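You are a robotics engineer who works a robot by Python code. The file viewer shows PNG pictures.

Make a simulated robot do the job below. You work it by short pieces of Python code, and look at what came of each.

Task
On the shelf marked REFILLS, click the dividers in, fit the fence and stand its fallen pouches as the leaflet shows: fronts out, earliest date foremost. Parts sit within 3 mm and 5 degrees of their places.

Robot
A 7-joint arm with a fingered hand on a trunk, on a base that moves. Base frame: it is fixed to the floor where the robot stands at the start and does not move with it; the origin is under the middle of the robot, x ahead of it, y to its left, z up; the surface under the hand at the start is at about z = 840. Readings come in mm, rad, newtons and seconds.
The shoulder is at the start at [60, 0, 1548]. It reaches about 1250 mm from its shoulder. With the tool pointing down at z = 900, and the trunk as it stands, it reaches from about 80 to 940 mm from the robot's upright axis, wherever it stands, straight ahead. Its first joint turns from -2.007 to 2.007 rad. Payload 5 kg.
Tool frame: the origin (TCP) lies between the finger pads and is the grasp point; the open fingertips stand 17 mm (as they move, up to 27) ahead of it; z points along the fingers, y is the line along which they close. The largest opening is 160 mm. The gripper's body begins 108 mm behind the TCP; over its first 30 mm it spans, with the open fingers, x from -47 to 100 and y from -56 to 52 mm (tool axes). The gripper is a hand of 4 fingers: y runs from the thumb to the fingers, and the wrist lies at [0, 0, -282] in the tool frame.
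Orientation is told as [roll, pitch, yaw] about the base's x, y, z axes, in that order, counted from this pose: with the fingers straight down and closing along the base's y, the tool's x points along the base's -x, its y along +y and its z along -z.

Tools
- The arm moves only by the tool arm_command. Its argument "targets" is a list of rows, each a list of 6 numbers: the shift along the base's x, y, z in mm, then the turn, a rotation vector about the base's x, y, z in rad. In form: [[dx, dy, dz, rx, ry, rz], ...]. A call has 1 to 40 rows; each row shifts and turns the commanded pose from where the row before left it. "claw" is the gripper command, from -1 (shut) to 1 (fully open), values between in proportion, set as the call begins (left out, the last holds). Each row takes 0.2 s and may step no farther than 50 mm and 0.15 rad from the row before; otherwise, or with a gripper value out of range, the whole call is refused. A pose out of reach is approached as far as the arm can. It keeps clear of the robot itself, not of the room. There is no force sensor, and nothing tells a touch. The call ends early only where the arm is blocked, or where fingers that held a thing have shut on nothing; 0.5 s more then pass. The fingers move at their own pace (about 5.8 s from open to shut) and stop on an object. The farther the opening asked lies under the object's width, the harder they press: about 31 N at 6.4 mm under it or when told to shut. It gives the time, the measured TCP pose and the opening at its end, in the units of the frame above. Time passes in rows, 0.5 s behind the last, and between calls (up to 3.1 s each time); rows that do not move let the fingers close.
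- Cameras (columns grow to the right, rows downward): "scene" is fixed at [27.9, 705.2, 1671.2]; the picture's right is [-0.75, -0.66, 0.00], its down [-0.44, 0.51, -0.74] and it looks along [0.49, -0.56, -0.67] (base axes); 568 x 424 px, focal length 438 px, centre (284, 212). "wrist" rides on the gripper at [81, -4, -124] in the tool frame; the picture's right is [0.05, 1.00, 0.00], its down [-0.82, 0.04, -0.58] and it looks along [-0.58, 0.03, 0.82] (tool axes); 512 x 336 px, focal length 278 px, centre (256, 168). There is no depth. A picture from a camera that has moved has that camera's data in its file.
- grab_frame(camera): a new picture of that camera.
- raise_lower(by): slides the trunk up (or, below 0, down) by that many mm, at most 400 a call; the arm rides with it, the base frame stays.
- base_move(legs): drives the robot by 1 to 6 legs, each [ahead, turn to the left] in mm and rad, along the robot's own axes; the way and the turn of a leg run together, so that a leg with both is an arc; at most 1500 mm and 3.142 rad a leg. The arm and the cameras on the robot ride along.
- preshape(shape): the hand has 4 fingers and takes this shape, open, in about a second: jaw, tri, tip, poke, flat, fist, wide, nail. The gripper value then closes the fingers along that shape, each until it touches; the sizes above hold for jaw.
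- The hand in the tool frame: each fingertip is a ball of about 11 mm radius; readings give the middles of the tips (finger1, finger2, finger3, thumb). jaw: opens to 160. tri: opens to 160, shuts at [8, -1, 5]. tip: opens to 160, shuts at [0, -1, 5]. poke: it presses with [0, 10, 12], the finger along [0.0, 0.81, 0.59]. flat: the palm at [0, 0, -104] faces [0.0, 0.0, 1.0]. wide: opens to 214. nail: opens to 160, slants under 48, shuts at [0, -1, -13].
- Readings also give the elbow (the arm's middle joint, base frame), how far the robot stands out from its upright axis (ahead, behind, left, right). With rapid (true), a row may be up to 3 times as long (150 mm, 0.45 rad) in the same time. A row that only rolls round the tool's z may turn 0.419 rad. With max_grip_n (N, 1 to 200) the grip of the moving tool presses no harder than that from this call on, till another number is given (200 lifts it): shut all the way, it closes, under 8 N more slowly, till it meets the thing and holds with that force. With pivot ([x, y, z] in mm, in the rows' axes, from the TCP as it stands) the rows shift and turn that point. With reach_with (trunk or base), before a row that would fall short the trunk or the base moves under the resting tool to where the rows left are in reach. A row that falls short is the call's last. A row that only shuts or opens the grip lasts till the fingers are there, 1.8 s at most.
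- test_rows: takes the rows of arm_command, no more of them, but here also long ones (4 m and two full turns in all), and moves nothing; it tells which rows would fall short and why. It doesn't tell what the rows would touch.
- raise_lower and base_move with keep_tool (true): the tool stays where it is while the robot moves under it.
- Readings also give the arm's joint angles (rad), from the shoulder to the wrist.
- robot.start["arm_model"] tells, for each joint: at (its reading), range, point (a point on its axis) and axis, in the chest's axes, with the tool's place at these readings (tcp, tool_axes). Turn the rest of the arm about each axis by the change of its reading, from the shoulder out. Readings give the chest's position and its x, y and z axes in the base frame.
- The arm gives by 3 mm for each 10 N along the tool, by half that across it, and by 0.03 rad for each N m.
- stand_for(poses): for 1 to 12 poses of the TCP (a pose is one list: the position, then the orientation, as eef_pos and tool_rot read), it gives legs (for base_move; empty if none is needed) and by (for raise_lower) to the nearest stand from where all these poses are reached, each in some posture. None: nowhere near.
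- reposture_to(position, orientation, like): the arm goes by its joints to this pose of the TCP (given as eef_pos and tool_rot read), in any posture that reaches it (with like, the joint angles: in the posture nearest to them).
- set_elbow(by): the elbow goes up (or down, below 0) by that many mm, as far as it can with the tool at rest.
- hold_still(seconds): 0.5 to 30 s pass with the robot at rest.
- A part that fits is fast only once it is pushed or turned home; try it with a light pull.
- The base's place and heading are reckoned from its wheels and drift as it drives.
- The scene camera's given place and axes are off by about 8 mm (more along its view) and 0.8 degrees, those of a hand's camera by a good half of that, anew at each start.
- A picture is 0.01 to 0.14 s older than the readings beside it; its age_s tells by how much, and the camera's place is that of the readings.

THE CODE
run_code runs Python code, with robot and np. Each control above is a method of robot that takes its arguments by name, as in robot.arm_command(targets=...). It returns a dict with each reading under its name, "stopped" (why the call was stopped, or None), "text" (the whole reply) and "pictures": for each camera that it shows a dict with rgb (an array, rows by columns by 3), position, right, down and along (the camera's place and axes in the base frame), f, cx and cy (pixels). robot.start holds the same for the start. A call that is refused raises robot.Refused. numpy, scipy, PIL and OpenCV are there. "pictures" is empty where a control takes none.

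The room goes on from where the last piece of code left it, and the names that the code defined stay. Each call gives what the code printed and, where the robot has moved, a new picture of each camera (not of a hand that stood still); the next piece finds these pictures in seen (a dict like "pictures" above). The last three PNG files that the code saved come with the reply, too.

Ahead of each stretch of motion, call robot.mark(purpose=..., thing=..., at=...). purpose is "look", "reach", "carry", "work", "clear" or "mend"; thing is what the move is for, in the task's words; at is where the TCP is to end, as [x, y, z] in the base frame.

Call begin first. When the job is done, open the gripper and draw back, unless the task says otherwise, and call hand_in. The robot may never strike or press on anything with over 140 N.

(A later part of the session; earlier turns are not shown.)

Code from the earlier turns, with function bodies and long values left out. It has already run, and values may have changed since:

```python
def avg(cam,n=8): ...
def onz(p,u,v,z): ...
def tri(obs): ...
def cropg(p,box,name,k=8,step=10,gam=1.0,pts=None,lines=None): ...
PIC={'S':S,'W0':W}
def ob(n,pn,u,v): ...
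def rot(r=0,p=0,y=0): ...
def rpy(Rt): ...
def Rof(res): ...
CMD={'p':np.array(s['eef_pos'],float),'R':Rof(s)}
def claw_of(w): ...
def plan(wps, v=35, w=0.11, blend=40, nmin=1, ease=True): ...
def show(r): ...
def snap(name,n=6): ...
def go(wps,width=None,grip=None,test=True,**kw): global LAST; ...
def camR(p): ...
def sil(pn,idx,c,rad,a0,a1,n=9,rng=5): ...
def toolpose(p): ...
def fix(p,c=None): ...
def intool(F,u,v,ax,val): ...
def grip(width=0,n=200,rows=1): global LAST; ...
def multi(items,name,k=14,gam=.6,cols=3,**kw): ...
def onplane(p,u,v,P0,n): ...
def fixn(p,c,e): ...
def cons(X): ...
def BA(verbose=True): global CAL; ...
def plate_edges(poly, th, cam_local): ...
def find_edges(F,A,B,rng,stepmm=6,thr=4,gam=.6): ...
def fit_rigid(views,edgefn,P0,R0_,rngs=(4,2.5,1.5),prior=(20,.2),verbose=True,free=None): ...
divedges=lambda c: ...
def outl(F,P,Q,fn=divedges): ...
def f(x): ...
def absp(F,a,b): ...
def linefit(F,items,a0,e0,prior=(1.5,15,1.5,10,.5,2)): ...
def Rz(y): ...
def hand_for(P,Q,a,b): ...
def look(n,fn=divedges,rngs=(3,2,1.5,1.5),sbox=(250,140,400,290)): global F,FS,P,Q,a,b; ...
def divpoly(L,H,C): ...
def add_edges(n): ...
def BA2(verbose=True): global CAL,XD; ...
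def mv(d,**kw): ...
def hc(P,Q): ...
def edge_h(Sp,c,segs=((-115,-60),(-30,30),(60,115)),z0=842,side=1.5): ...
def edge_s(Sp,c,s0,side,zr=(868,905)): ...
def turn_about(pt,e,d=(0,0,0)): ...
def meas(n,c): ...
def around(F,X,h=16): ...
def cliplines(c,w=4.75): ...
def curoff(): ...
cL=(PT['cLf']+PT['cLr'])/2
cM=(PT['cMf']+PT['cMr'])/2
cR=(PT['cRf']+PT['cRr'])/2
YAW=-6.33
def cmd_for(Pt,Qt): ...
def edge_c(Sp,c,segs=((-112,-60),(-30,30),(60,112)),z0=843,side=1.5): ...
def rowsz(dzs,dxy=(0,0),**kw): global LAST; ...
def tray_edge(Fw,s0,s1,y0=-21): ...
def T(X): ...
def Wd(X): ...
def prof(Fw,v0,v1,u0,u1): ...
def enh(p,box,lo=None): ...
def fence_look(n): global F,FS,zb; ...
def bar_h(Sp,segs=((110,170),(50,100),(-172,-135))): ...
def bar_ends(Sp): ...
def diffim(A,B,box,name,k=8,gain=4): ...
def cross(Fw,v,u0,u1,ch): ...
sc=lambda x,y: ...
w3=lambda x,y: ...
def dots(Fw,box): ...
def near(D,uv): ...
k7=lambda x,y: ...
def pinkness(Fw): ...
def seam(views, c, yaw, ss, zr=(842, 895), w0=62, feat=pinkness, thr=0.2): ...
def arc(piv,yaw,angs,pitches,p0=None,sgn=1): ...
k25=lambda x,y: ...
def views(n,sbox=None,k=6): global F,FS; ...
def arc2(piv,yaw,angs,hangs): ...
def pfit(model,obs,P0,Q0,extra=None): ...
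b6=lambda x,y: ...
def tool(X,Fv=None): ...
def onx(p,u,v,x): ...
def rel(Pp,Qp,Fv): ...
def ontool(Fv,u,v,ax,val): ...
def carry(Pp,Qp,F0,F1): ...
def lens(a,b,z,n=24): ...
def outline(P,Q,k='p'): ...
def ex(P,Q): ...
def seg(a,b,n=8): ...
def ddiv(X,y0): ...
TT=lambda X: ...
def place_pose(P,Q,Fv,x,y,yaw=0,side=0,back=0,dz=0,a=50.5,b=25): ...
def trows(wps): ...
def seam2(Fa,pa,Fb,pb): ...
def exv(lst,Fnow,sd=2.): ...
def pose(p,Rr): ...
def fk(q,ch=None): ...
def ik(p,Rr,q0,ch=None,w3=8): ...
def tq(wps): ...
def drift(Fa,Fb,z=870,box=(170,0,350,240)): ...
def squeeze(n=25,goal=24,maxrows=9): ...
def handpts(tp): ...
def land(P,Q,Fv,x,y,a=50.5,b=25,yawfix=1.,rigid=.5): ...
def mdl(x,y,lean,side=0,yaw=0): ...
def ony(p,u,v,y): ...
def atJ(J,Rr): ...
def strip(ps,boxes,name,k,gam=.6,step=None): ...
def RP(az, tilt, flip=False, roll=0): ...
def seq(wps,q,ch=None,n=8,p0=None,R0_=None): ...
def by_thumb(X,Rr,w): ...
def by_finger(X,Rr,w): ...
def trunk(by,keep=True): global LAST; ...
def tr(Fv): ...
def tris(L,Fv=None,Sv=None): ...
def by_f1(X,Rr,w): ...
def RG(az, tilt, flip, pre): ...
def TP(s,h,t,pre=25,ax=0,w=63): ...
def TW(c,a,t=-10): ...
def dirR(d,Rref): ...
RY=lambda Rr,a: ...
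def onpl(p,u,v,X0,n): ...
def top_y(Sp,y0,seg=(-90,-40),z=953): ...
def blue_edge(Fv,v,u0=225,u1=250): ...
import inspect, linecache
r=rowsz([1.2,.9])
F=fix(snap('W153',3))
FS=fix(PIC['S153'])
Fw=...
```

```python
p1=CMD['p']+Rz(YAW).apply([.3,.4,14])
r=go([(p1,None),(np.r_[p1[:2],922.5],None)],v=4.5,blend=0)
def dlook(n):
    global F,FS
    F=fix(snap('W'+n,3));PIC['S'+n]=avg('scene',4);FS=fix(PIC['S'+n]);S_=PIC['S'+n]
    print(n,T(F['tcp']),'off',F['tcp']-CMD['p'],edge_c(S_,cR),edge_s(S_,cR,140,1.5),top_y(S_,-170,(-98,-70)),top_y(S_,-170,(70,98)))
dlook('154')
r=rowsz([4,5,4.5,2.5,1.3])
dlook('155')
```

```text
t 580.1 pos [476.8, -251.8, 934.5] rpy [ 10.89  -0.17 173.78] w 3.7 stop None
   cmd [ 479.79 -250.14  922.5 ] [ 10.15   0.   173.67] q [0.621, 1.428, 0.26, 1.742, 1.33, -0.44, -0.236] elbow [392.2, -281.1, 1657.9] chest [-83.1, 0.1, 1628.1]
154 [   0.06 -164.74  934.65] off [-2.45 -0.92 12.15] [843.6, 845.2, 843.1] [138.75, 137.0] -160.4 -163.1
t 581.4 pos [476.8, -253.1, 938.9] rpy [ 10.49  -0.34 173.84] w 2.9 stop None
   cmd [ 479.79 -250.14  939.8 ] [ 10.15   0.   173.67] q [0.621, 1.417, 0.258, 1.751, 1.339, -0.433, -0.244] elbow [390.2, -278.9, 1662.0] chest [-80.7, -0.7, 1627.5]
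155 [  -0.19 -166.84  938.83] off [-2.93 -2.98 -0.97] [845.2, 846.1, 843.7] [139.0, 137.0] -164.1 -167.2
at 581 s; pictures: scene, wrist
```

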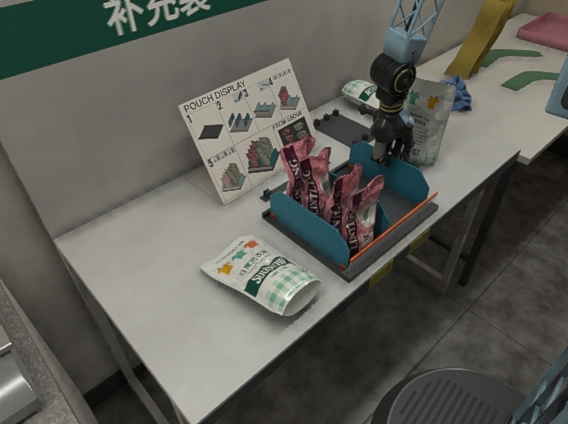

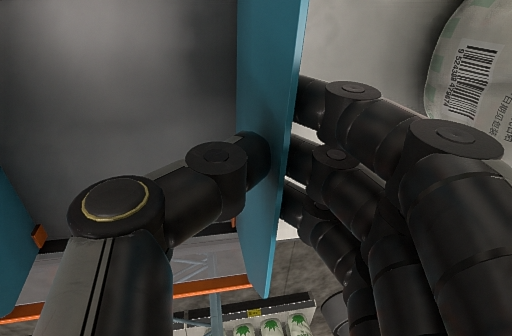

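```python
for n in list(range(12,156)):
    s='S%d'%n
    if s in PIC:
        S_=PIC[s]
        print(n,'L',top_y(S_,163,(-95,-60)),top_y(S_,163,(60,95)),edge_c(S_,cL)[::2],' M',top_y(S_,18,(-98,-80)),' R',top_y(S_,-165,(-98,-70)),top_y(S_,-165,(70,98)),edge_c(S_,cR),edge_s(S_,cR,140,1.5)[0])
```

```text
25.3  R -174.4 -161.3 [841.9, 843.6, 843.6] 139.5
62 L 161.6 166.6 [842.7, 843.0]  M 25.4  R -173.8 -169.7 [841.7, 843.4, 843.9] 139.75
63 L 161.6 147.2 [842.5, 843.1]  M 25.0  R -166.6 -179.6 [841.6, 842.9, 836.2] 154.0
64 L 172.9 147.5 [842.5, 843.2]  M 24.1  R -174.1 -161.4 [842.0, 843.7, 845.4] 138.5
65 L 165.6 148.6 [842.3, 843.0]  M 24.5  R -162.2 -161.4 [841.9, 843.8, 843.9] 139.25
66 L 175.8 147.1 [842.5, 842.9]  M 24.3  R -162.2 -161.4 [842.2, 843.7, 844.0] 139.5
67 L 161.8 151.2 [842.7, 843.2]  M 28.6  R -174.1 -152.8 [842.2, 844.8, 855.6] 135.25
68 L 161.6 152.1 [842.8, 843.3]  M 25.4  R -164.6 -161.7 [841.8, 843.4, 843.6] 139.5
69 L 161.9 151.8 [842.8, 843.3]  M 25.5  R -174.8 -162.6 [842.0, 843.5, 843.6] 139.5
70 L 161.9 151.6 [842.9, 843.2]  M 25.9  R -182.5 -162.1 [842.0, 843.4, 843.6] 139.5
71 L 161.4 151.8 [842.9, 843.3]  M 25.2  R -159.6 -161.4 [842.1, 843.6, 843.7] 139.5
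72 L 161.3 151.7 [842.8, 843.2]  M 25.2  R -188.7 -161.5 [842.2, 843.6, 843.7] 139.5
73 L 161.3 151.7 [842.9, 843.1]  M 25.2  R -152.7 -161.4 [842.1, 843.4, 843.6] 139.5
74 L 162.0 151.5 [842.9, 843.3]  M 32.7  R -163.9 -161.6 [842.0, 843.5, 843.6] 139.5
75 L 161.3 151.8 [842.8, 843.3]  M 25.2  R -161.8 -161.4 [842.0, 843.5, 843.6] 139.5
76 L 162.5 151.7 [842.8, 843.2]  M 24.7  R -162.2 -143.6 [842.1, 843.8, 842.9] 145.25
77 L 162.3 151.7 [842.9, 843.2]  M 24.3  R -162.5 -173.0 [842.0, 843.7, 843.9] 141.75
78 L 162.7 151.5 [843.0, 843.3]  M 23.5  R -162.4 -169.0 [841.6, 843.5, 829.1] 150.5
79 L 154.6 151.4 [842.9, 843.3]  M 42.5  R -162.4 -144.4 [842.0, 842.0, 848.3] 149.25
80 L 153.9 151.3 [842.9, 843.2]  M 20.0  R -162.4 -177.4 [842.0, 842.0, 847.4] 149.25
81 L 162.4 151.5 [842.8, 842.9]  M 16.4  R -162.6 -174.2 [841.8, 842.6, 843.5] 139.75
82 L 142.5 151.5 [842.7, 842.9]  M 21.6  R -162.3 -181.1 [841.5, 843.6, 853.9] 130.5
83 L 163.6 151.8 [842.9, 843.0]  M 17.7  R -162.5 -144.2 [841.6, 843.7, 848.7] 152.5
84 L 163.4 151.9 [842.8, 843.1]  M 15.9  R -162.6 -168.2 [841.9, 843.4, 838.8] 139.75
85 L 163.1 151.8 [842.9, 843.0]  M 15.7  R -162.4 -174.4 [842.0, 843.3, 840.9] 154.0
86 L 162.6 151.8 [842.8, 843.0]  M 12.3  R -162.3 -160.7 [842.2, 842.6, 843.3] 141.25
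87 L 172.8 151.4 [842.7, 843.1]  M 7.4  R -162.2 -146.8 [842.7, 843.9, 841.0] 153.0
88 L 167.6 151.5 [842.7, 842.8]  M 7.6  R -162.6 -161.9 [853.1, 843.5, 843.5] 139.5
89 L 163.0 151.5 [842.7, 843.1]  M 29.0  R -162.3 -156.6 [842.9, 842.3, 852.9] 141.0
90 L 163.2 151.5 [842.8, 842.9]  M 18.2  R -162.3 -183.9 [842.7, 843.5, 854.1] 134.0
91 L 164.0 151.5 [842.8, 843.2]  M 18.0  R -162.0 -160.3 [842.9, 843.2, 855.0] 146.75
92 L 145.5 151.6 [842.8, 843.1]  M 17.5  R -162.0 -163.0 [842.5, 843.7, 853.1] 135.25
93 L 168.0 151.6 [842.8, 843.1]  M 17.4  R -162.0 -151.7 [842.6, 843.5, 831.9] 128.25
94 L 163.1 151.6 [842.6, 843.0]  M 24.8  R -162.0 -151.7 [842.9, 843.3, 852.0] 126.0
95 L 162.7 151.6 [842.8, 843.0]  M 6.9  R -162.1 -155.5 [842.6, 843.5, 842.9] 126.0
96 L 161.4 151.5 [842.7, 843.1]  M 5.2  R -162.3 -169.1 [842.8, 843.8, 840.1] 130.25
98 L 163.6 151.6 [842.8, 843.0]  M 17.8  R -162.2 -153.9 [842.8, 843.4, 834.7] 154.0
99 L 146.5 151.5 [842.8, 843.1]  M 12.2  R -162.2 -141.9 [842.5, 843.8, 839.3] 142.25
100 L 145.6 151.8 [843.7, 842.9]  M 17.6  R -162.1 -161.5 [842.9, 843.7, 843.1] 139.5
101 L 146.8 151.6 [842.8, 843.2]  M 18.0  R -162.1 -161.5 [842.8, 843.7, 843.4] 139.5
102 L 143.7 151.5 [842.5, 842.9]  M 18.4  R -162.4 -161.5 [842.7, 843.7, 842.9] 139.5
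103 L 146.6 151.5 [842.6, 843.0]  M 17.9  R -162.2 -161.5 [842.9, 843.7, 843.2] 139.5
104 L 147.0 151.4 [842.7, 843.1]  M 18.0  R -162.2 -161.5 [842.9, 843.5, 843.1] 139.5
105 L 146.2 151.5 [842.7, 842.9]  M 18.0  R -162.2 -161.4 [842.9, 843.7, 843.1] 139.5
106 L 162.6 151.4 [842.6, 843.0]  M 18.2  R -162.2 -161.4 [842.9, 843.7, 842.9] 139.5
107 L 146.6 151.6 [842.6, 842.6]  M 18.5  R -162.3 -161.5 [842.9, 843.8, 843.0] 139.5
108 L 143.4 151.5 [842.5, 842.8]  M 18.3  R -162.4 -161.5 [842.7, 843.7, 843.2] 139.5
109 L 146.9 151.4 [842.5, 842.7]  M 18.5  R -162.3 -161.5 [842.9, 843.6, 843.0] 139.5
110 L 162.6 151.8 [842.6, 842.6]  M 18.7  R -162.4 -161.5 [842.9, 843.5, 842.9] 139.5
111 L 163.1 151.1 [843.0, 842.9]  M 18.0  R -162.2 -183.1 [842.9, 843.7, 843.2] 138.75
112 L 163.0 150.9 [842.6, 843.1]  M 18.1  R -162.2 -161.5 [842.8, 843.7, 843.4] 139.5
113 L 163.0 151.9 [842.6, 842.7]  M 18.7  R -162.4 -161.4 [842.9, 843.8, 843.4] 139.5
114 L 163.0 151.3 [842.5, 842.9]  M 18.6  R -162.3 -161.4 [842.9, 843.6, 843.1] 139.5
115 L 163.0 151.4 [842.7, 842.7]  M 18.1  R -162.2 -161.4 [842.7, 843.7, 842.9] 139.5
116 L 162.4 151.8 [843.5, 843.0]  M 17.5  R -162.2 -161.3 [843.0, 843.7, 843.1] 139.5
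117 L 175.0 151.7 [841.1, 842.8]  M 9.7  R -152.4 -161.5 [836.4, 848.2, 846.8] 139.5
118 L 174.9 151.8 [842.9, 842.8]  M 13.2  R -183.6 -157.0 [847.9, 851.8, 835.3] 148.25
119 L 148.9 151.8 [842.7, 842.9]  M 18.0  R -162.2 -161.6 [843.0, 843.7, 843.2] 139.5
120 L 148.1 151.7 [842.6, 842.8]  M 11.8  R -162.3 -159.6 [843.2, 834.1, 845.7] 139.5
121 L 162.2 151.7 [842.8, 843.1]  M 30.8  R -147.6 -167.0 [842.0, 829.9, 831.8] 133.5
122 L 162.4 154.9 [842.8, 842.9]  M 9.5  R -187.7 -166.4 [842.4, 843.6, 838.1] 152.75
123 L 162.8 152.2 [842.9, 843.1]  M 2.5  R -179.3 -157.8 [842.2, 843.6, 831.7] 145.75
124 L 162.8 152.3 [842.9, 843.1]  M 2.6  R -179.3 -151.0 [842.2, 844.2, 832.6] 146.25
125 L 162.7 151.3 [842.7, 843.1]  M 7.7  R -161.4 -163.0 [842.8, 845.0, 842.8] 139.5
126 L 162.7 151.5 [842.7, 843.1]  M 7.8  R -168.0 -162.8 [842.7, 845.0, 843.1] 139.5
127 L 162.8 151.4 [842.8, 843.2]  M 8.1  R -162.3 -161.5 [842.9, 845.0, 843.2] 139.5
128 L 162.6 151.7 [842.9, 843.1]  M 8.0  R -162.3 -161.4 [843.0, 845.0, 843.3] 139.5
129 L 162.6 151.6 [842.8, 843.0]  M 7.9  R -162.3 -161.5 [843.0, 845.0, 843.2] 139.5
130 L 162.9 151.7 [842.8, 842.9]  M 8.8  R -162.4 -161.5 [843.0, 844.7, 843.4] 139.5
131 L 162.6 151.5 [843.0, 843.1]  M 7.6  R -159.8 -161.3 [843.0, 845.0, 842.6] 154.0
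132 L 162.6 151.5 [842.9, 843.1]  M 7.8  R -159.8 -161.3 [843.0, 844.8, 842.6] 154.0
133 L 162.7 152.7 [842.8, 843.3]  M 7.4  R -162.2 -162.8 [842.8, 844.6, 842.7] 150.25
134 L 162.8 151.6 [842.9, 842.8]  M 7.3  R -162.4 -162.2 [842.8, 845.3, 842.7] 149.75
135 L 162.7 151.8 [842.8, 842.8]  M 7.5  R -162.2 -162.3 [842.8, 845.3, 842.6] 149.5
136 L 162.7 151.7 [842.7, 842.9]  M 7.4  R -158.2 -158.1 [843.1, 845.4, 842.7] 154.0
137 L 162.6 151.5 [842.8, 842.9]  M 8.0  R -169.8 -170.9 [842.9, 845.5, 844.2] 137.5
138 L 162.6 151.5 [843.0, 843.2]  M 8.0  R -169.8 -170.9 [842.8, 845.4, 844.4] 137.5
139 L 162.6 151.5 [842.8, 843.1]  M 7.5  R -167.5 -170.5 [842.9, 845.4, 844.1] 137.5
140 L 162.6 151.6 [842.9, 843.1]  M 7.7  R -167.0 -170.5 [842.9, 845.3, 843.7] 137.5
141 L 162.6 151.6 [842.8, 843.2]  M 7.8  R -166.6 -170.4 [842.8, 845.4, 844.1] 137.5
142 L 162.6 151.4 [842.8, 842.9]  M 7.9  R -179.5 -170.0 [842.9, 845.3, 844.0] 137.5
143 L 162.6 151.3 [842.8, 843.2]  M 7.2  R -158.2 -161.6 [842.5, 844.6, 843.2] 139.25
144 L 162.6 151.4 [842.9, 843.0]  M 7.6  R -158.2 -162.2 [842.6, 845.1, 843.4] 139.25
145 L 162.6 151.7 [842.9, 843.0]  M 7.3  R -152.2 -153.5 [844.6, 846.0, 844.0] 141.5
146 L 162.6 151.6 [842.7, 843.0]  M 7.5  R -152.2 -153.5 [844.5, 845.8, 843.9] 141.5
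147 L 162.6 151.4 [842.8, 843.1]  M 7.8  R -183.2 -184.4 [846.2, 853.1, 857.5] 139.0
148 L 162.6 151.4 [842.9, 843.1]  M 7.9  R -183.8 -185.4 [854.0, 853.8, 857.0] 138.75
149 L 162.6 151.3 [842.9, 843.2]  M 8.0  R -183.8 -185.4 [854.3, 853.8, 857.1] 138.75
150 L 162.6 151.3 [842.8, 843.1]  M 7.7  R -167.5 -170.9 [849.7, 849.9, 849.9] 139.0
151 L 162.6 151.4 [842.8, 843.2]  M 7.8  R -159.4 -162.1 [843.0, 844.9, 843.1] 139.0
152 L 162.6 151.4 [842.9, 843.1]  M 7.8  R -159.3 -162.2 [843.0, 844.8, 842.8] 139.0
153 L 162.6 151.4 [842.9, 843.0]  M 7.6  R -175.9 -168.6 [846.3, 847.4, 845.6] 139.0
154 L 162.6 151.3 [842.9, 843.1]  M 7.7  R -161.3 -163.9 [843.6, 845.2, 843.1] 138.75
155 L 162.6 151.4 [842.8, 843.1]  M 7.6  R -180.4 -167.9 [845.2, 846.1, 843.7] 139.0
at 581 s; pictures: none, as the robot has not moved
```

```python
p1=CMD['p'].copy()
r=go([(np.r_[p1[:2],984],None),(np.r_[(p1+Rz(YAW).apply([.4,.5,0]))[:2],957],None)],v=9,blend=0)
dlook('156')
zb=843.5+(F['tcp'][2]-937.3)
for Fv,z in ((fix(PIC['W151']),843.5),(fix(PIC['W152']),843.5),(fix(PIC['W154']),843.5),(fix(PIC['W150']),850.2),(fix(PIC['W149']),862.3),(F,zb)): print(z,[T(onz(Fv,blue_edge(Fv,v),v,z)).round(1) for v in (5,60,118)])
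multi([(fix(PIC['W152']),(215,195,265,245)),(F,(215,180,265,230)),(FS,(340,150,365,175)),(FS,(410,190,435,215))],'a.png',k=10,cols=2)
```

```text
t 583.7 pos [477.0, -252.4, 955.8] rpy [ 10.49  -0.34 173.84] w 2.9 stop None
   cmd [ 480.24 -249.69  957.  ] [ 10.15   0.   173.67] q [0.627, 1.386, 0.265, 1.78, 1.354, -0.438, -0.257] elbow [392.5, -285.1, 1679.8] chest [-80.7, -0.7, 1627.1]
156 [   0.02 -165.81  955.64] off [-3.07 -2.43 -1.36] [854.8, 854.3, 856.1] [140.0, 138.25] -186.7 -187.3
843.5 [array([  57.2, -163.6,  843.5]), array([  23.2, -163.7,  843.5]), array([ -21.8, -163.7,  843.5])]
843.5 [array([  56.4, -164.3,  843.5]), array([  22.1, -164.6,  843.5]), array([ -23.3, -164.7,  843.5])]
843.5 [array([  58.2, -163.5,  843.5]), array([  24.4, -163.9,  843.5]), array([ -20.2, -163.6,  843.5])]
850.2 [array([  56.6, -163.3,  850.2]), array([  22.2, -163.3,  850.2]), array([ -23.5, -163. ,  850.2])]
862.3 [array([  56.3, -163.8,  862.3]), array([  21.8, -163.9,  862.3]), array([ -23.9, -163.6,  862.3])]
861.8443199401532 [array([  57.4, -163.1,  861.8]), array([  23.3, -163. ,  861.8]), array([ -22. , -163.1,  861.8])]
at 584 s; pictures: scene, wrist, a.png
```

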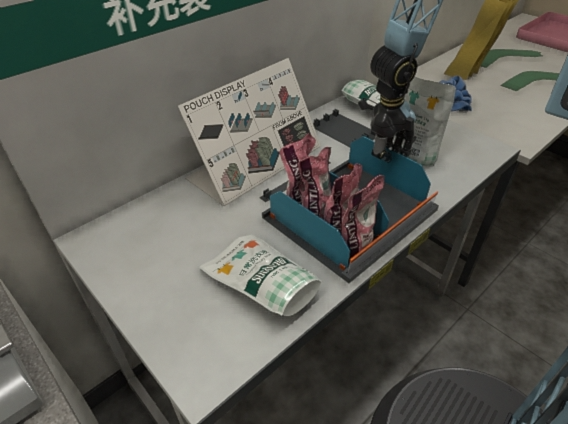

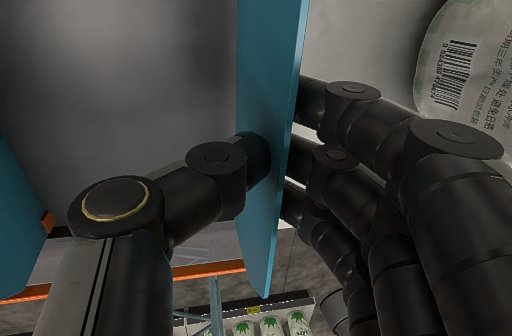

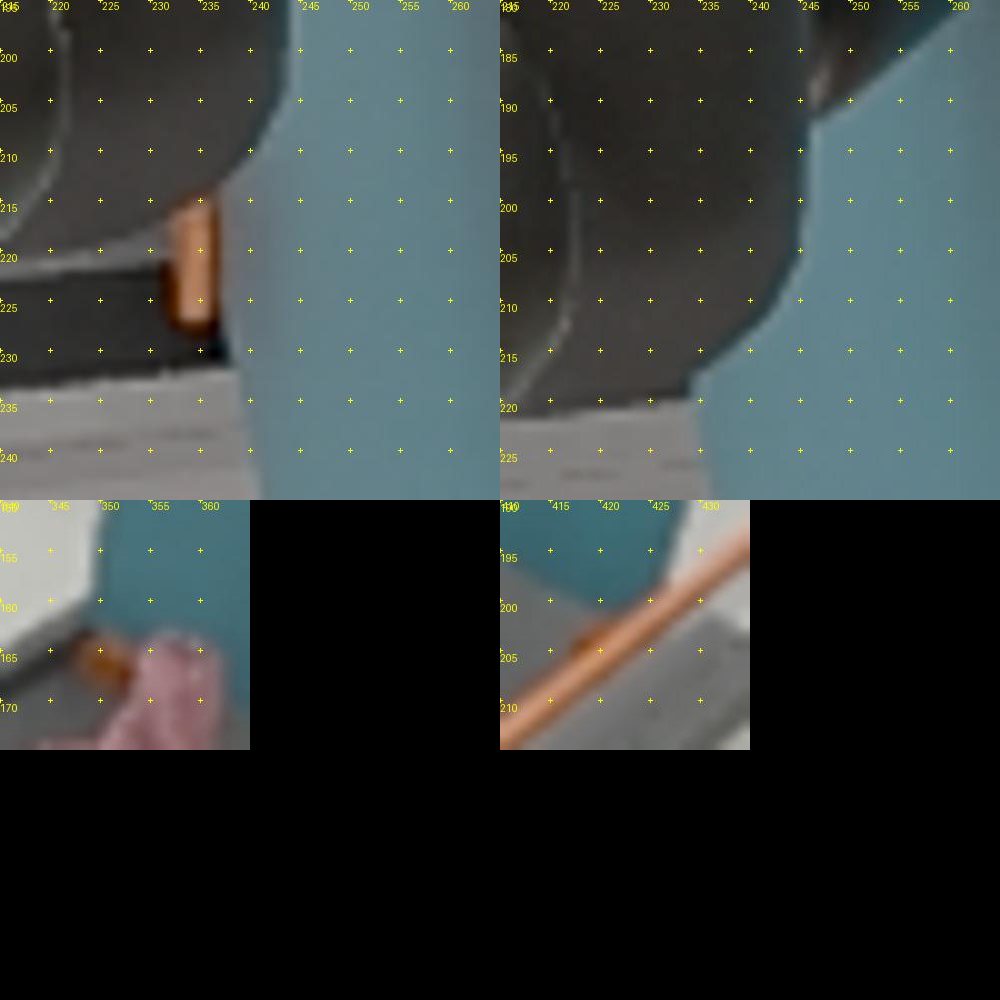

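```python
p1,q1=turn_about(Wd([0,-164.3,892]),(-1.4,0,0),(-.1,0,-.5))
r=go([(p1,q1),(np.r_[p1[:2],942],q1)],v=4,w=.015,blend=0)
dlook('157')
zb=843.5+(F['tcp'][2]-937.3)
print(zb,[T(onz(F,blue_edge(F,v),v,zb)).round(1) for v in (5,60,118)])
```

```text
t 585.6 pos [476.8, -251.8, 939.7] rpy [ 11.46  -0.4  173.72] w 2.3 stop None
   cmd [ 480.32 -248.1   942.  ] [ 11.55   0.   173.67] q [0.613, 1.415, 0.26, 1.756, 1.326, -0.454, -0.22] elbow [395.8, -279.7, 1663.4] chest [-80.8, -0.7, 1627.1]
157 [  -0.45 -163.74  939.75] off [-3.38 -1.91 -2.25] [846.9, 847.7, 845.8] [139.5, 137.75] -165.0 -167.8
845.9473016566028 [array([  57. , -162.9,  845.9]), array([  22.8, -163.1,  845.9]), array([ -22.4, -163. ,  845.9])]
at 586 s; pictures: scene, wrist
```

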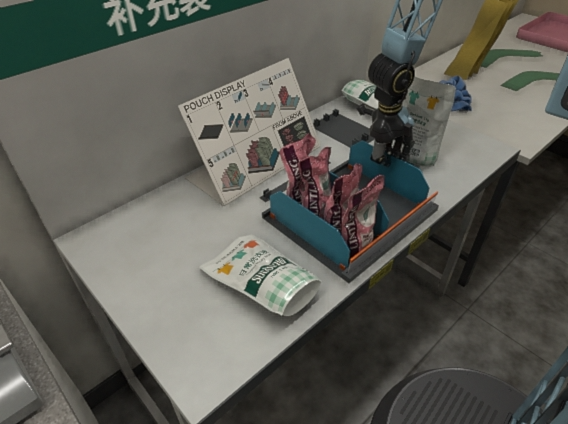

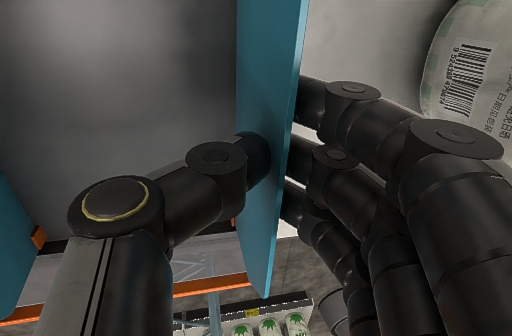

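```python
p1=CMD['p']+Rz(YAW).apply([0,1.0,-4])
r=go([(p1,None),(np.r_[p1[:2],918.5],None)],v=3.5,blend=0)
dlook('158');print(r['fingertips'])
```

```text
t 587.6 pos [477.1, -249.5, 933.0] rpy [ 12.03  -0.06 173.66] w 4.7 stop None
   cmd [ 480.43 -247.11  918.5 ] [ 11.55   0.   173.67] q [0.604, 1.433, 0.258, 1.742, 1.312, -0.463, -0.201] elbow [398.3, -274.2, 1655.0] chest [-83.9, 1.8, 1627.6]
158 [   0.33 -162.96  932.09] off [-2.63 -2.22 13.59] [843.3, 844.9, 842.9] [139.5, 137.5] -160.2 -191.9
[[30.0, 12.2, 6.0], [-0.4, 11.8, 5.9], [-30.4, 11.5, 7.0], [-0.4, -5.8, -1.1]]
at 588 s; pictures: scene, wrist
```

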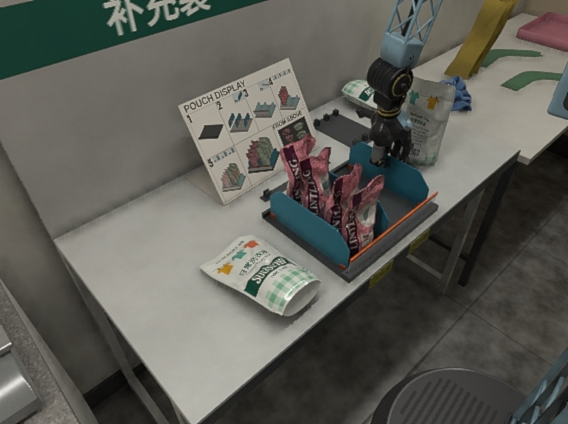

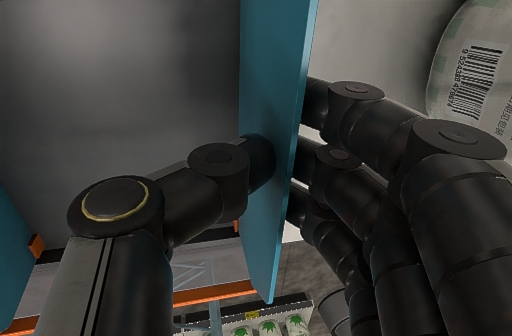

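```python
r=rowsz([4,5,5,3,1.5],(-.1,-.8))
dlook('159');print(r['fingertips'])
for n in ('130','151','152','154','158','159'):
    S_=PIC['S'+n];print(n,top_y(S_,-162,(-98,-70)),top_y(S_,-160,(80,98)),top_y(S_,-150,(70,98)))
```

```text
t 588.8 pos [476.2, -250.7, 934.9] rpy [ 11.8   -0.4  173.66] w 3.1 stop None
   cmd [ 480.33 -247.91  937.  ] [ 11.55   0.   173.67] q [0.606, 1.424, 0.257, 1.751, 1.318, -0.454, -0.208] elbow [399.6, -276.6, 1658.7] chest [-79.9, -0.7, 1626.3]
159 [  -0.2  -161.23  934.33] off [-2.87  0.37 -2.67] [843.4, 845.0, 843.2] [139.5, 137.75] -160.2 -193.8
[[30.0, 11.6, 7.6], [-0.2, 12.4, 7.4], [-30.4, 11.5, 7.0], [0.1, -7.1, 0.6]]
130 -162.4 -158.6 -161.6
151 -159.8 -158.9 -162.5
152 -159.8 -158.8 -162.4
154 -161.6 -161.0 -164.4
158 -161.6 -159.7 -162.7
159 -161.6 -159.8 -162.8
at 589 s; pictures: scene, wrist
```

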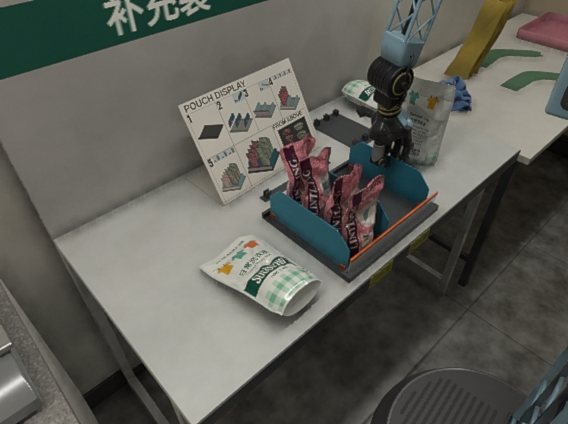

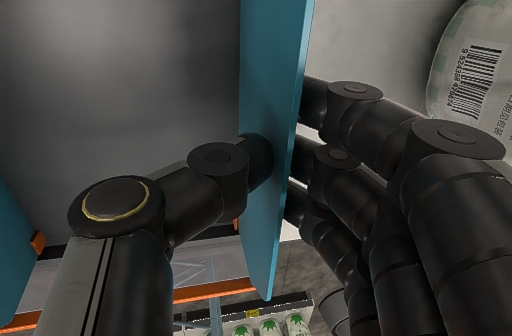

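```python
r=rowsz([1.2,.8])
dlook('160');print(r['fingertips'])
for n in ('159','160'):
    S_=PIC['S'+n];print(n,top_y(S_,-162,(-98,-70)),top_y(S_,-160,(80,98)),top_y(S_,-150,(70,98)))
```

```text
t 589.3 pos [476.2, -250.8, 935.2] rpy [ 11.57  -0.52 173.72] w 2.9 stop None
   cmd [ 480.33 -247.91  939.  ] [ 11.55   0.   173.67] q [0.606, 1.424, 0.257, 1.751, 1.319, -0.452, -0.209] elbow [399.6, -276.6, 1658.7] chest [-79.6, -0.9, 1626.5]
160 [  -0.22 -161.43  934.62] off [-2.91  0.17 -4.38] [843.5, 845.0, 842.9] [139.5, 137.75] -160.2 -160.0
[[30.0, 11.6, 7.6], [-0.2, 12.4, 7.4], [-30.4, 11.5, 7.0], [0.1, -7.1, 0.6]]
159 -161.6 -159.8 -162.8
160 -161.6 -159.7 -162.7
at 589 s; pictures: scene, wrist
```

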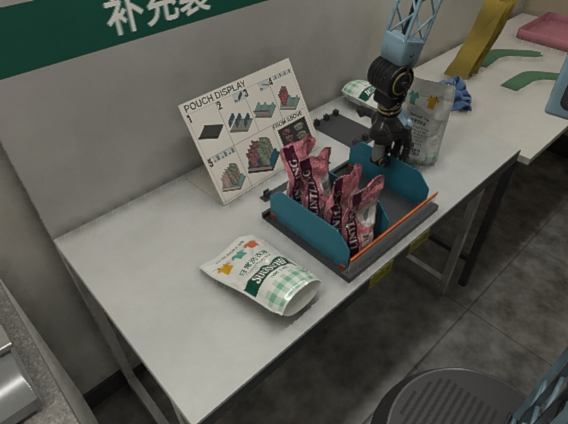

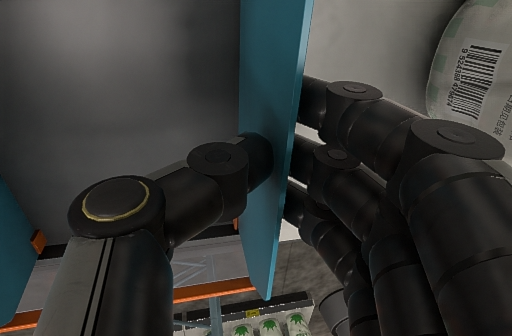

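```python
robot.mark(purpose='clear',thing='right divider',at=[477,-250,995])
r=rowsz([-1.8],(0,-.6),claw=claw_of(24))
r=grip(24)
dlook('161');print(r['fingertips'])
for n in ('130','160','161'):
    S_=PIC['S'+n];print(n,top_y(S_,-162,(-98,-70)),top_y(S_,-160,(80,98)),top_y(S_,-150,(70,98)))
print(bar_h(PIC['S161']),bar_ends(PIC['S161']),bar_h(PIC['S43']),bar_ends(PIC['S43']))
print(np.degrees(rpy(fix(PIC['W33'])['R'])),np.degrees(rpy(fix(PIC['W36'])['R'])),np.degrees(rpy(fix(PIC['W40'])['R'])))
```

```text
t 590.0 pos [477.2, -250.5, 936.0] rpy [ 11.63  -0.34 173.66] w 4.8 stop None
   cmd [ 480.33 -248.51  937.2 ] [ 11.55   0.   173.67] q [0.607, 1.424, 0.255, 1.749, 1.321, -0.45, -0.211] elbow [397.3, -275.2, 1657.0] chest [-79.8, -1.1, 1626.7]
t 590.6 pos [477.1, -250.1, 935.6] rpy [ 11.52  -0.34 173.66] w 24.4 stop None
   cmd [ 480.33 -248.51  937.2 ] [ 11.55   0.   173.67] q [0.607, 1.424, 0.255, 1.749, 1.321, -0.449, -0.213] elbow [396.4, -279.7, 1658.4] chest [-79.8, -0.8, 1626.6]
[[30.8, 22.9, 6.5], [0.6, 22.6, 7.3], [-30.8, 23.2, 6.1], [-0.1, -23.5, 4.3]]
161 [   0.4  -164.65  935.31] off [-2.65 -2.5  -1.89] [844.2, 845.4, 843.0] [138.0, 136.0] -166.5 -168.5
[[30.8, 22.9, 6.5], [0.6, 22.6, 7.3], [-30.8, 23.2, 6.1], [-0.1, -23.5, 4.3]]
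130 -162.4 -158.6 -161.6
160 -161.6 -159.7 -162.7
161 -167.3 -169.1 -170.1
[901.04, 899.27, 897.07] [179.3, -184.6, 176.2, -169.3] [907.88, 907.26, 907.01] [181.9, -182.7, 183.7, -183.4]
[10.73  0.03 83.89] [10.98  0.07 84.19] [15.93  0.13 84.07]
at 591 s; pictures: scene, wrist
```

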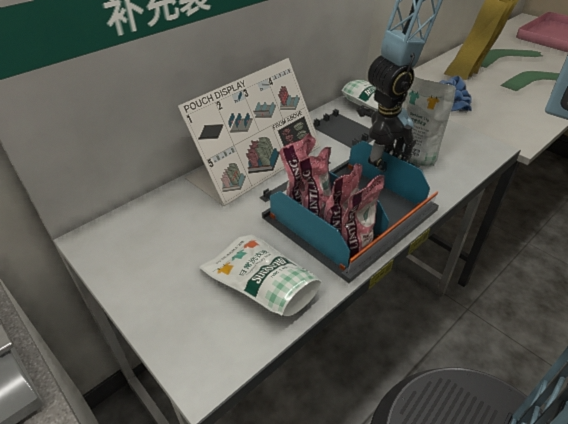

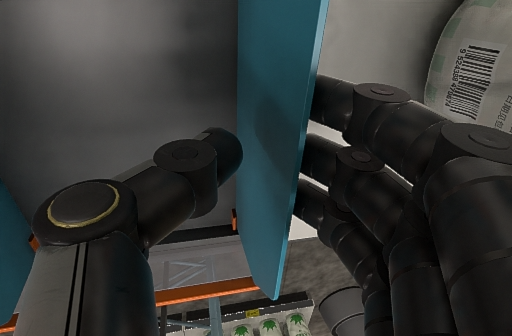

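```python
for n in (8,9,10,11,12,13,17,19,20,21,22,23,26,27,28,29,30,31,33,35,36,37,38,39,40,142,143,144,145,146,147,149,150,151,152,153,154,155,156,157,158,159,160):
    k='W%d'%n
    if k in PIC:
        Fw=fix(PIC[k]);t=np.array(Fw['tips']);print(n,T(Fw['tcp']).round(1),np.degrees(rpy(Fw['R'])).round(1),'f',t[:3,1],'th',t[3,1:], 'w',Fw['w'])
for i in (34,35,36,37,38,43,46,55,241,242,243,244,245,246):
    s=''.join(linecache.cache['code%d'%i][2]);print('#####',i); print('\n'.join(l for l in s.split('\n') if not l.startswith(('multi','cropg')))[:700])
```

```text
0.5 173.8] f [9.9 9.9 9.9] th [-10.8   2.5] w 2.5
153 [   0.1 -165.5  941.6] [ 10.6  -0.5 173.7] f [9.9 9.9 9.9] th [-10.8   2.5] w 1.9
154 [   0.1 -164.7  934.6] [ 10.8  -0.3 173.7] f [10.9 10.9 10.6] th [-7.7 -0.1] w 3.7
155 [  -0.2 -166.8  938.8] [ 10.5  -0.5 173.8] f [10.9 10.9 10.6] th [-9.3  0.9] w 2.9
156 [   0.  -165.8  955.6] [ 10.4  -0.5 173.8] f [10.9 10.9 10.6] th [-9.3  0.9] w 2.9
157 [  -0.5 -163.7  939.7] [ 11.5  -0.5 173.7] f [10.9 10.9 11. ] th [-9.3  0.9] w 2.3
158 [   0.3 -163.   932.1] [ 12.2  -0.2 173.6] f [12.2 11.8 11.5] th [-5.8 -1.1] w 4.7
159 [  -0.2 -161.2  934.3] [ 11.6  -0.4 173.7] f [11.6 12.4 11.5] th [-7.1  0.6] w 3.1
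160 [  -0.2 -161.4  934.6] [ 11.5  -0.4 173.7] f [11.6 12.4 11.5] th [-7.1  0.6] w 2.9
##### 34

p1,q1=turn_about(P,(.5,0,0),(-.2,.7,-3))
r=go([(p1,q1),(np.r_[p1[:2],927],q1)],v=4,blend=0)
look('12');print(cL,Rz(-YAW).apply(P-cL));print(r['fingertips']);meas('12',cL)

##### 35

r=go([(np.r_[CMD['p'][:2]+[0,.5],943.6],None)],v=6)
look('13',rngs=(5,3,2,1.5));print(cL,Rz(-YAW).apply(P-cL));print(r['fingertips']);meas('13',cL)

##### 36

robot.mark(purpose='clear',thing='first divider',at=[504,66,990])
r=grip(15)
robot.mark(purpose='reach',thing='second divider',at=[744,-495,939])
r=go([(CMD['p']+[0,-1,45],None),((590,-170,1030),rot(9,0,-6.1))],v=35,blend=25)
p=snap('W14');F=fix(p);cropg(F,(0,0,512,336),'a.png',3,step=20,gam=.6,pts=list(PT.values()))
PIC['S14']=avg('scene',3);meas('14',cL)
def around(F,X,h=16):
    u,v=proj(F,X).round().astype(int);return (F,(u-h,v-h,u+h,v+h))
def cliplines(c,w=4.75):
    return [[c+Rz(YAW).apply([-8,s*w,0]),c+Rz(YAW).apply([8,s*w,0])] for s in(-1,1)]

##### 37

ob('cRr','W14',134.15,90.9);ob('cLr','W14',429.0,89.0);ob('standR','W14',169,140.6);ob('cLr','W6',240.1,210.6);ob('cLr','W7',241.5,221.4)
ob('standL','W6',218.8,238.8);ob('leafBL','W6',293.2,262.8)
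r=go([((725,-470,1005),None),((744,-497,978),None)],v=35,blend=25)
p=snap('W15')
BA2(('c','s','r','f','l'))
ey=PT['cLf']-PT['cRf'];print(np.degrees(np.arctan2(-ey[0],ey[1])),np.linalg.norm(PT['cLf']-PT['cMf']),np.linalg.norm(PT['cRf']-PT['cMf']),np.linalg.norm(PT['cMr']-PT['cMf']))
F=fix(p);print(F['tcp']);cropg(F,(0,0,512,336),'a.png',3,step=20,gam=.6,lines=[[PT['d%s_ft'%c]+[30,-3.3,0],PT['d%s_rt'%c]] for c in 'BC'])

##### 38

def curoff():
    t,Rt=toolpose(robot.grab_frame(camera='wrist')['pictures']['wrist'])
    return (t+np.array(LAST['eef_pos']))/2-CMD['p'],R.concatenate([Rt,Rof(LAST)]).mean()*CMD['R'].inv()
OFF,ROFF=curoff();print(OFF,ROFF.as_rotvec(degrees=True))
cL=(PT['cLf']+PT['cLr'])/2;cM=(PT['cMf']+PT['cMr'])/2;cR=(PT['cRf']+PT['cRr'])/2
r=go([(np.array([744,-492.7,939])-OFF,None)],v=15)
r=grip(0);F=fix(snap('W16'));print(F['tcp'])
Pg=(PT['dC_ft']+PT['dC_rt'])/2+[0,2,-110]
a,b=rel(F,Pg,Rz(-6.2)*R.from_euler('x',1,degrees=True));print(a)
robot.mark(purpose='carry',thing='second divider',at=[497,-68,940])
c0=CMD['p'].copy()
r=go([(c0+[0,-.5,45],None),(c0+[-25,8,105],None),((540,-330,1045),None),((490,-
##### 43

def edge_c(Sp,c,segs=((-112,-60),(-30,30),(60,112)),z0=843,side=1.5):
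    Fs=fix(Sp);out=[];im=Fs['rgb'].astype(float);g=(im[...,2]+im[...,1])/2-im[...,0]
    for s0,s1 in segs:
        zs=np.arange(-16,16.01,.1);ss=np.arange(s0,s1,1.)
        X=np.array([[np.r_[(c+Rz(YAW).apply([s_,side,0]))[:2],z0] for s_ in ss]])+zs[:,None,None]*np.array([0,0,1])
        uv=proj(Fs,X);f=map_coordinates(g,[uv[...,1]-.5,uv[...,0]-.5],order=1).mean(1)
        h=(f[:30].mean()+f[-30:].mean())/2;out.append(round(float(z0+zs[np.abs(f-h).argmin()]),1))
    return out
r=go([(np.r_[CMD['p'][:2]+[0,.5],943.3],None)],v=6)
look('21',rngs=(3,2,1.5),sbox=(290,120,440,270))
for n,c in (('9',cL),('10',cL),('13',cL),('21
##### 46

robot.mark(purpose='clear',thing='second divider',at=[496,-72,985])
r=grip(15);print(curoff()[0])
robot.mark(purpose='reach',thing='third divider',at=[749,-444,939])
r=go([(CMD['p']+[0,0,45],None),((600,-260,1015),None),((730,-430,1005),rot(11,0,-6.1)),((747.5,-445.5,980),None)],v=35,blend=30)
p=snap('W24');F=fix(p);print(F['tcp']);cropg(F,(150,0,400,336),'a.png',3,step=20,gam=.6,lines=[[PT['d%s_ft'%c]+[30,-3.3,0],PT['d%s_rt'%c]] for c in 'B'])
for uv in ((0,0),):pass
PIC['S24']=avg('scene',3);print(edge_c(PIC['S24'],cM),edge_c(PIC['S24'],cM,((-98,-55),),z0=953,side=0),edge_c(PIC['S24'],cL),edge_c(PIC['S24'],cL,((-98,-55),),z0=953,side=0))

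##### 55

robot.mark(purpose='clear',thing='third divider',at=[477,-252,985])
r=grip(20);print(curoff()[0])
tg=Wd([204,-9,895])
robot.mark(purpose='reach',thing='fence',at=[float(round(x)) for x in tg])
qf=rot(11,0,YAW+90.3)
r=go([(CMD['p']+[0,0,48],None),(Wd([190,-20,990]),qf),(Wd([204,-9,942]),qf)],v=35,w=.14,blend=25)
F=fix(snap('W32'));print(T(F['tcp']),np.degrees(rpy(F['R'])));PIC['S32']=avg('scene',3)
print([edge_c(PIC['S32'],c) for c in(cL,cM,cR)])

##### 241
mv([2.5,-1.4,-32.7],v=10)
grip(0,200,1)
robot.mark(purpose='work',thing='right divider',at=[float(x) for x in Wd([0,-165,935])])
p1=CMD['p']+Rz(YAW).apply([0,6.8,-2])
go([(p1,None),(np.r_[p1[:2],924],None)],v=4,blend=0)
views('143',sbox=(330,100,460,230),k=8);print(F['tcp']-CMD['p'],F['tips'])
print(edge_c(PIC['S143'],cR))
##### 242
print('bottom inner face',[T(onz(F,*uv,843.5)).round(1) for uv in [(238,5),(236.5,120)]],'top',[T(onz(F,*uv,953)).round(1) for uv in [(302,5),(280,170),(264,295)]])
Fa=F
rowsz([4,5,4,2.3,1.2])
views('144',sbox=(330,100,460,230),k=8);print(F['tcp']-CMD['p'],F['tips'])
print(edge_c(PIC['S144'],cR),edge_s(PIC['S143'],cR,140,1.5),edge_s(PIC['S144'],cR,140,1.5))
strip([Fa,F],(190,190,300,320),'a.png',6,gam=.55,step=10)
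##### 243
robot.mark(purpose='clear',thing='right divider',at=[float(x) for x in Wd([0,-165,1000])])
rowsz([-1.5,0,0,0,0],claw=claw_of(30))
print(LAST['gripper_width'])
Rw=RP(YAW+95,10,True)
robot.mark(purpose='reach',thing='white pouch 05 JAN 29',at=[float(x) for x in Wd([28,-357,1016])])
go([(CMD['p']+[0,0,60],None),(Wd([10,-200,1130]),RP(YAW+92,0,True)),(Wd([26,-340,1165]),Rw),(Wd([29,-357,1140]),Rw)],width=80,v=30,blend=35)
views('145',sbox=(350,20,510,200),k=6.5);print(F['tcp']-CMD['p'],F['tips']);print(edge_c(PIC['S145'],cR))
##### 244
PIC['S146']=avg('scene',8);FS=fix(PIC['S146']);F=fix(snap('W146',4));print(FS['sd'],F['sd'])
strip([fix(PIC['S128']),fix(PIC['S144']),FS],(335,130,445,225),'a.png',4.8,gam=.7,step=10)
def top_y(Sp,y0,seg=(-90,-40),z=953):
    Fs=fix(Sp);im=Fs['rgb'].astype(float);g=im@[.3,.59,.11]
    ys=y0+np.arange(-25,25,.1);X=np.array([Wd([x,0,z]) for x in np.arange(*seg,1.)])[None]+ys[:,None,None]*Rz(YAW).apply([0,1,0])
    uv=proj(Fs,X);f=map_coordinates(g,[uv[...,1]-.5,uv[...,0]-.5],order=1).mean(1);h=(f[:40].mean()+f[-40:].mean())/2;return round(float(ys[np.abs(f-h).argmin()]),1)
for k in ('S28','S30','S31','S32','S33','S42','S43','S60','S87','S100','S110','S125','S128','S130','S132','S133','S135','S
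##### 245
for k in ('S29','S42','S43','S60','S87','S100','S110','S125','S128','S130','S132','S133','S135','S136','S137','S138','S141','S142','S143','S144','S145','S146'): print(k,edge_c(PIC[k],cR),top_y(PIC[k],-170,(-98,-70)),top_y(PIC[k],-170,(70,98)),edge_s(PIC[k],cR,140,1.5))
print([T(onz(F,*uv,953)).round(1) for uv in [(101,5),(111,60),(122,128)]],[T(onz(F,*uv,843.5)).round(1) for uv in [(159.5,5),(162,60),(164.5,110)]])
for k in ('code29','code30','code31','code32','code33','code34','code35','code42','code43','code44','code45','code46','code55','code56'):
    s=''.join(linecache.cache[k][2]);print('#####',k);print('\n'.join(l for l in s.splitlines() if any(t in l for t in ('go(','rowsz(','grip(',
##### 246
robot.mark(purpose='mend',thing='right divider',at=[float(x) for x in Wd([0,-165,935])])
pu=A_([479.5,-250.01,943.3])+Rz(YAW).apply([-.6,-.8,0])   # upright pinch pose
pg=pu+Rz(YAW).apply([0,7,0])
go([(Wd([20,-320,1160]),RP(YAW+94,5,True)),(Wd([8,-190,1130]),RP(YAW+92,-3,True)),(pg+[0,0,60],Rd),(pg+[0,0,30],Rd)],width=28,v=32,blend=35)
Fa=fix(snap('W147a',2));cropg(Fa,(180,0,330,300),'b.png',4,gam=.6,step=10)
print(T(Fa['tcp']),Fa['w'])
at 591 s; pictures: none, as the robot has not moved
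```

```python
for n in (8,9,10,11,12,13,17,19,20,21,22,23,26,27,28,29,30,31,33,35,36,37,38,39,40,142,143,144,145,146,147,149,150,151,152,153,161):
    k='W%d'%n
    if k in PIC:
        Fw=fix(PIC[k]);t=np.array(Fw['tips']);print(n,T(Fw['tcp']).round(1),np.degrees(rpy(Fw['R'])).round(1),'f',t[:3,1],'th',t[3,1:], 'w',Fw['w'])
multi([(fix(PIC['W'+n]),(200,60,340,320)) for n in ('31','152','160','161')],'a.png',k=3.2,cols=4)
```

```text
8 [-10.3 159.6 942.7] [ 9.2 -3.2 -6.5] f [10.2  9.5 10.2] th [-9.7  2.4] w 3.0
9 [-10.4 161.8 941.1] [ 9.4 -3.4 -6.5] f [10.2  9.5 11.2] th [-9.3  1. ] w 3.6
10 [ -9.9 160.7 946.3] [ 9.2 -3.3 -6.5] f [10.2  9.5 11.2] th [-8.7  2.1] w 2.7
11 [ -8.7 161.3 961. ] [ 9.  -2.5 -6.6] f [10.2  9.5 11.2] th [-8.7  2.1] w 2.7
12 [-10.1 160.2 939. ] [ 9.7 -3.1 -6.6] f [11.7 10.9 11.1] th [-8.1  0.3] w 4.6
13 [ -9.3 160.3 940.8] [ 9.5 -2.8 -6.6] f [11.2 11.4 11. ] th [-8.9  1.6] w 3.4
17 [ -0.7  20.5 978.1] [ 9.   0.1 -6. ] f [8.5 9.  8.7] th [-11.7   2.7] w 0.4
19 [ -0.8  19.2 958.3] [12.1  0.1 -5.7] f [8.5 9.  8.7] th [-11.7   2.7] w 0.4
20 [ -2.4  16.6 937.7] [12.   0.1 -5.9] f [8.5 9.1 8.7] th [-10.    2.9] w 0.7
21 [ -1.5  18.9 940.9] [11.9  0.2 -5.9] f [9.1 9.7 9.1] th [-10.4   2.2] w 0.2
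22 [ -0.6  14.9 935.4] [12.7 -0.2 -5.9] f [10.4 11.4 10.1] th [-8.   1.4] w 1.0
23 [ -1.6  14.9 937.2] [12.5  0.  -5.9] f [ 9.6 11.4 10.1] th [-9.4  2. ] w 0.0
26 [   0.5 -163.9  977.6] [12.3  0.1 -5.6] f [8.7 8.4 9.2] th [-13.    3.2] w 0.5
27 [  -0.2 -166.2  955.6] [11.6  0.2 -6.3] f [8.7 8.4 9.2] th [-13.    3.2] w 0.5
28 [   0.8 -166.6  936.1] [11.5 -0.  -6.2] f [8.7 8.4 9.2] th [-9.5  2.2] w 1.9
29 [   2.2 -164.9  940.9] [11.4  0.1 -6.2] f [8.5 8.4 9.2] th [-11.3   2.9] w 0.7
30 [   0.8 -166.7  934.2] [11.4 -0.2 -6.2] f [10.5  9.8 10.3] th [-9.7  1.6] w 3.1
31 [   0.6 -165.9  934.6] [11.4  0.1 -6.2] f [10.5  9.8 10.3] th [-10.3   2. ] w 1.6
33 [205.5  -9.2 893.3] [10.7  0.  83.9] f [7.9 8.1 7.9] th [-13.2   2.7] w 0.7
35 [-152.4   -8.7  913.1] [11.   0.1 84.1] f [9.  8.1 7.9] th [-12.3   3.3] w 0.7
36 [-152.8  -10.   889.4] [11.   0.1 84.2] f [9.9 8.9 8.8] th [-9.9  1.7] w 2.8
37 [-151.4  -10.3  891. ] [10.9 -0.  84.1] f [ 9.9 10.3  8.8] th [-9.9  1.7] w 1.9
38 [-152.5   -8.4  886.1] [11.  -0.2 84.2] f [10.6 11.9 11. ] th [-8.4 -0.4] w 3.5
39 [-152.2  -10.   917.5] [10.9  0.  84.1] f [11.3 10.9 11.5] th [-8.1  1.4] w 2.4
40 [-147.6   -9.   887.8] [15.9  0.1 84.1] f [11.3 11.4 11.5] th [-6.8  1.2] w 2.2
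142 [  -2.9 -172.   972.7] [ 11.3  -0.1 173.8] f [22.8 23.  23.3] th [-24.9   4.3] w 25.5
143 [   1.1 -165.1  933.9] [ 11.8  -0.3 173.9] f [9.2 8.7 9.7] th [-9.4  2.3] w 2.1
144 [   0.8 -164.1  935.8] [ 11.5  -0.5 174. ] f [9.2 8.7 9.7] th [-11.3   2.4] w 0.7
145 [  27.5 -359.9 1137.6] [-10.   -0.3 178.9] f [49.8 49.7 50.3] th [-51.4   3.7] w 78.5
146 [  27.5 -359.9 1137.6] [-10.   -0.3 178.9] f [49.8 49.7 50.3] th [-51.4   3.7] w 78.5
147 [   0.3 -165.8  958.4] [ 11.7  -0.5 173.8] f [9.  7.9 8.9] th [-10.9   3. ] w 0.4
149 [  -1.1 -164.9  957.8] [ 10.5  -0.5 173.7] f [9.  7.9 8.9] th [-10.9   3. ] w 0.4
150 [  -0.8 -165.   945.7] [ 10.5  -0.5 173.7] f [9.  7.9 8.9] th [-10.9   3. ] w 0.4
151 [  -0.8 -164.2  936.2] [ 10.8  -0.3 173.8] f [9.9 9.9 9.9] th [-9.1  1.3] w 3.1
152 [  -1.2 -165.5  937.8] [ 10.5  -0.5 173.8] f [9.9 9.9 9.9] th [-10.8   2.5] w 2.5
153 [   0.1 -165.5  941.6] [ 10.6  -0.5 173.7] f [9.9 9.9 9.9] th [-10.8   2.5] w 1.9
161 [   0.4 -164.6  935.3] [ 11.6  -0.4 173.7] f [22.9 22.6 23.2] th [-23.5   4.3] w 24.4
at 591 s; pictures: a.png
```

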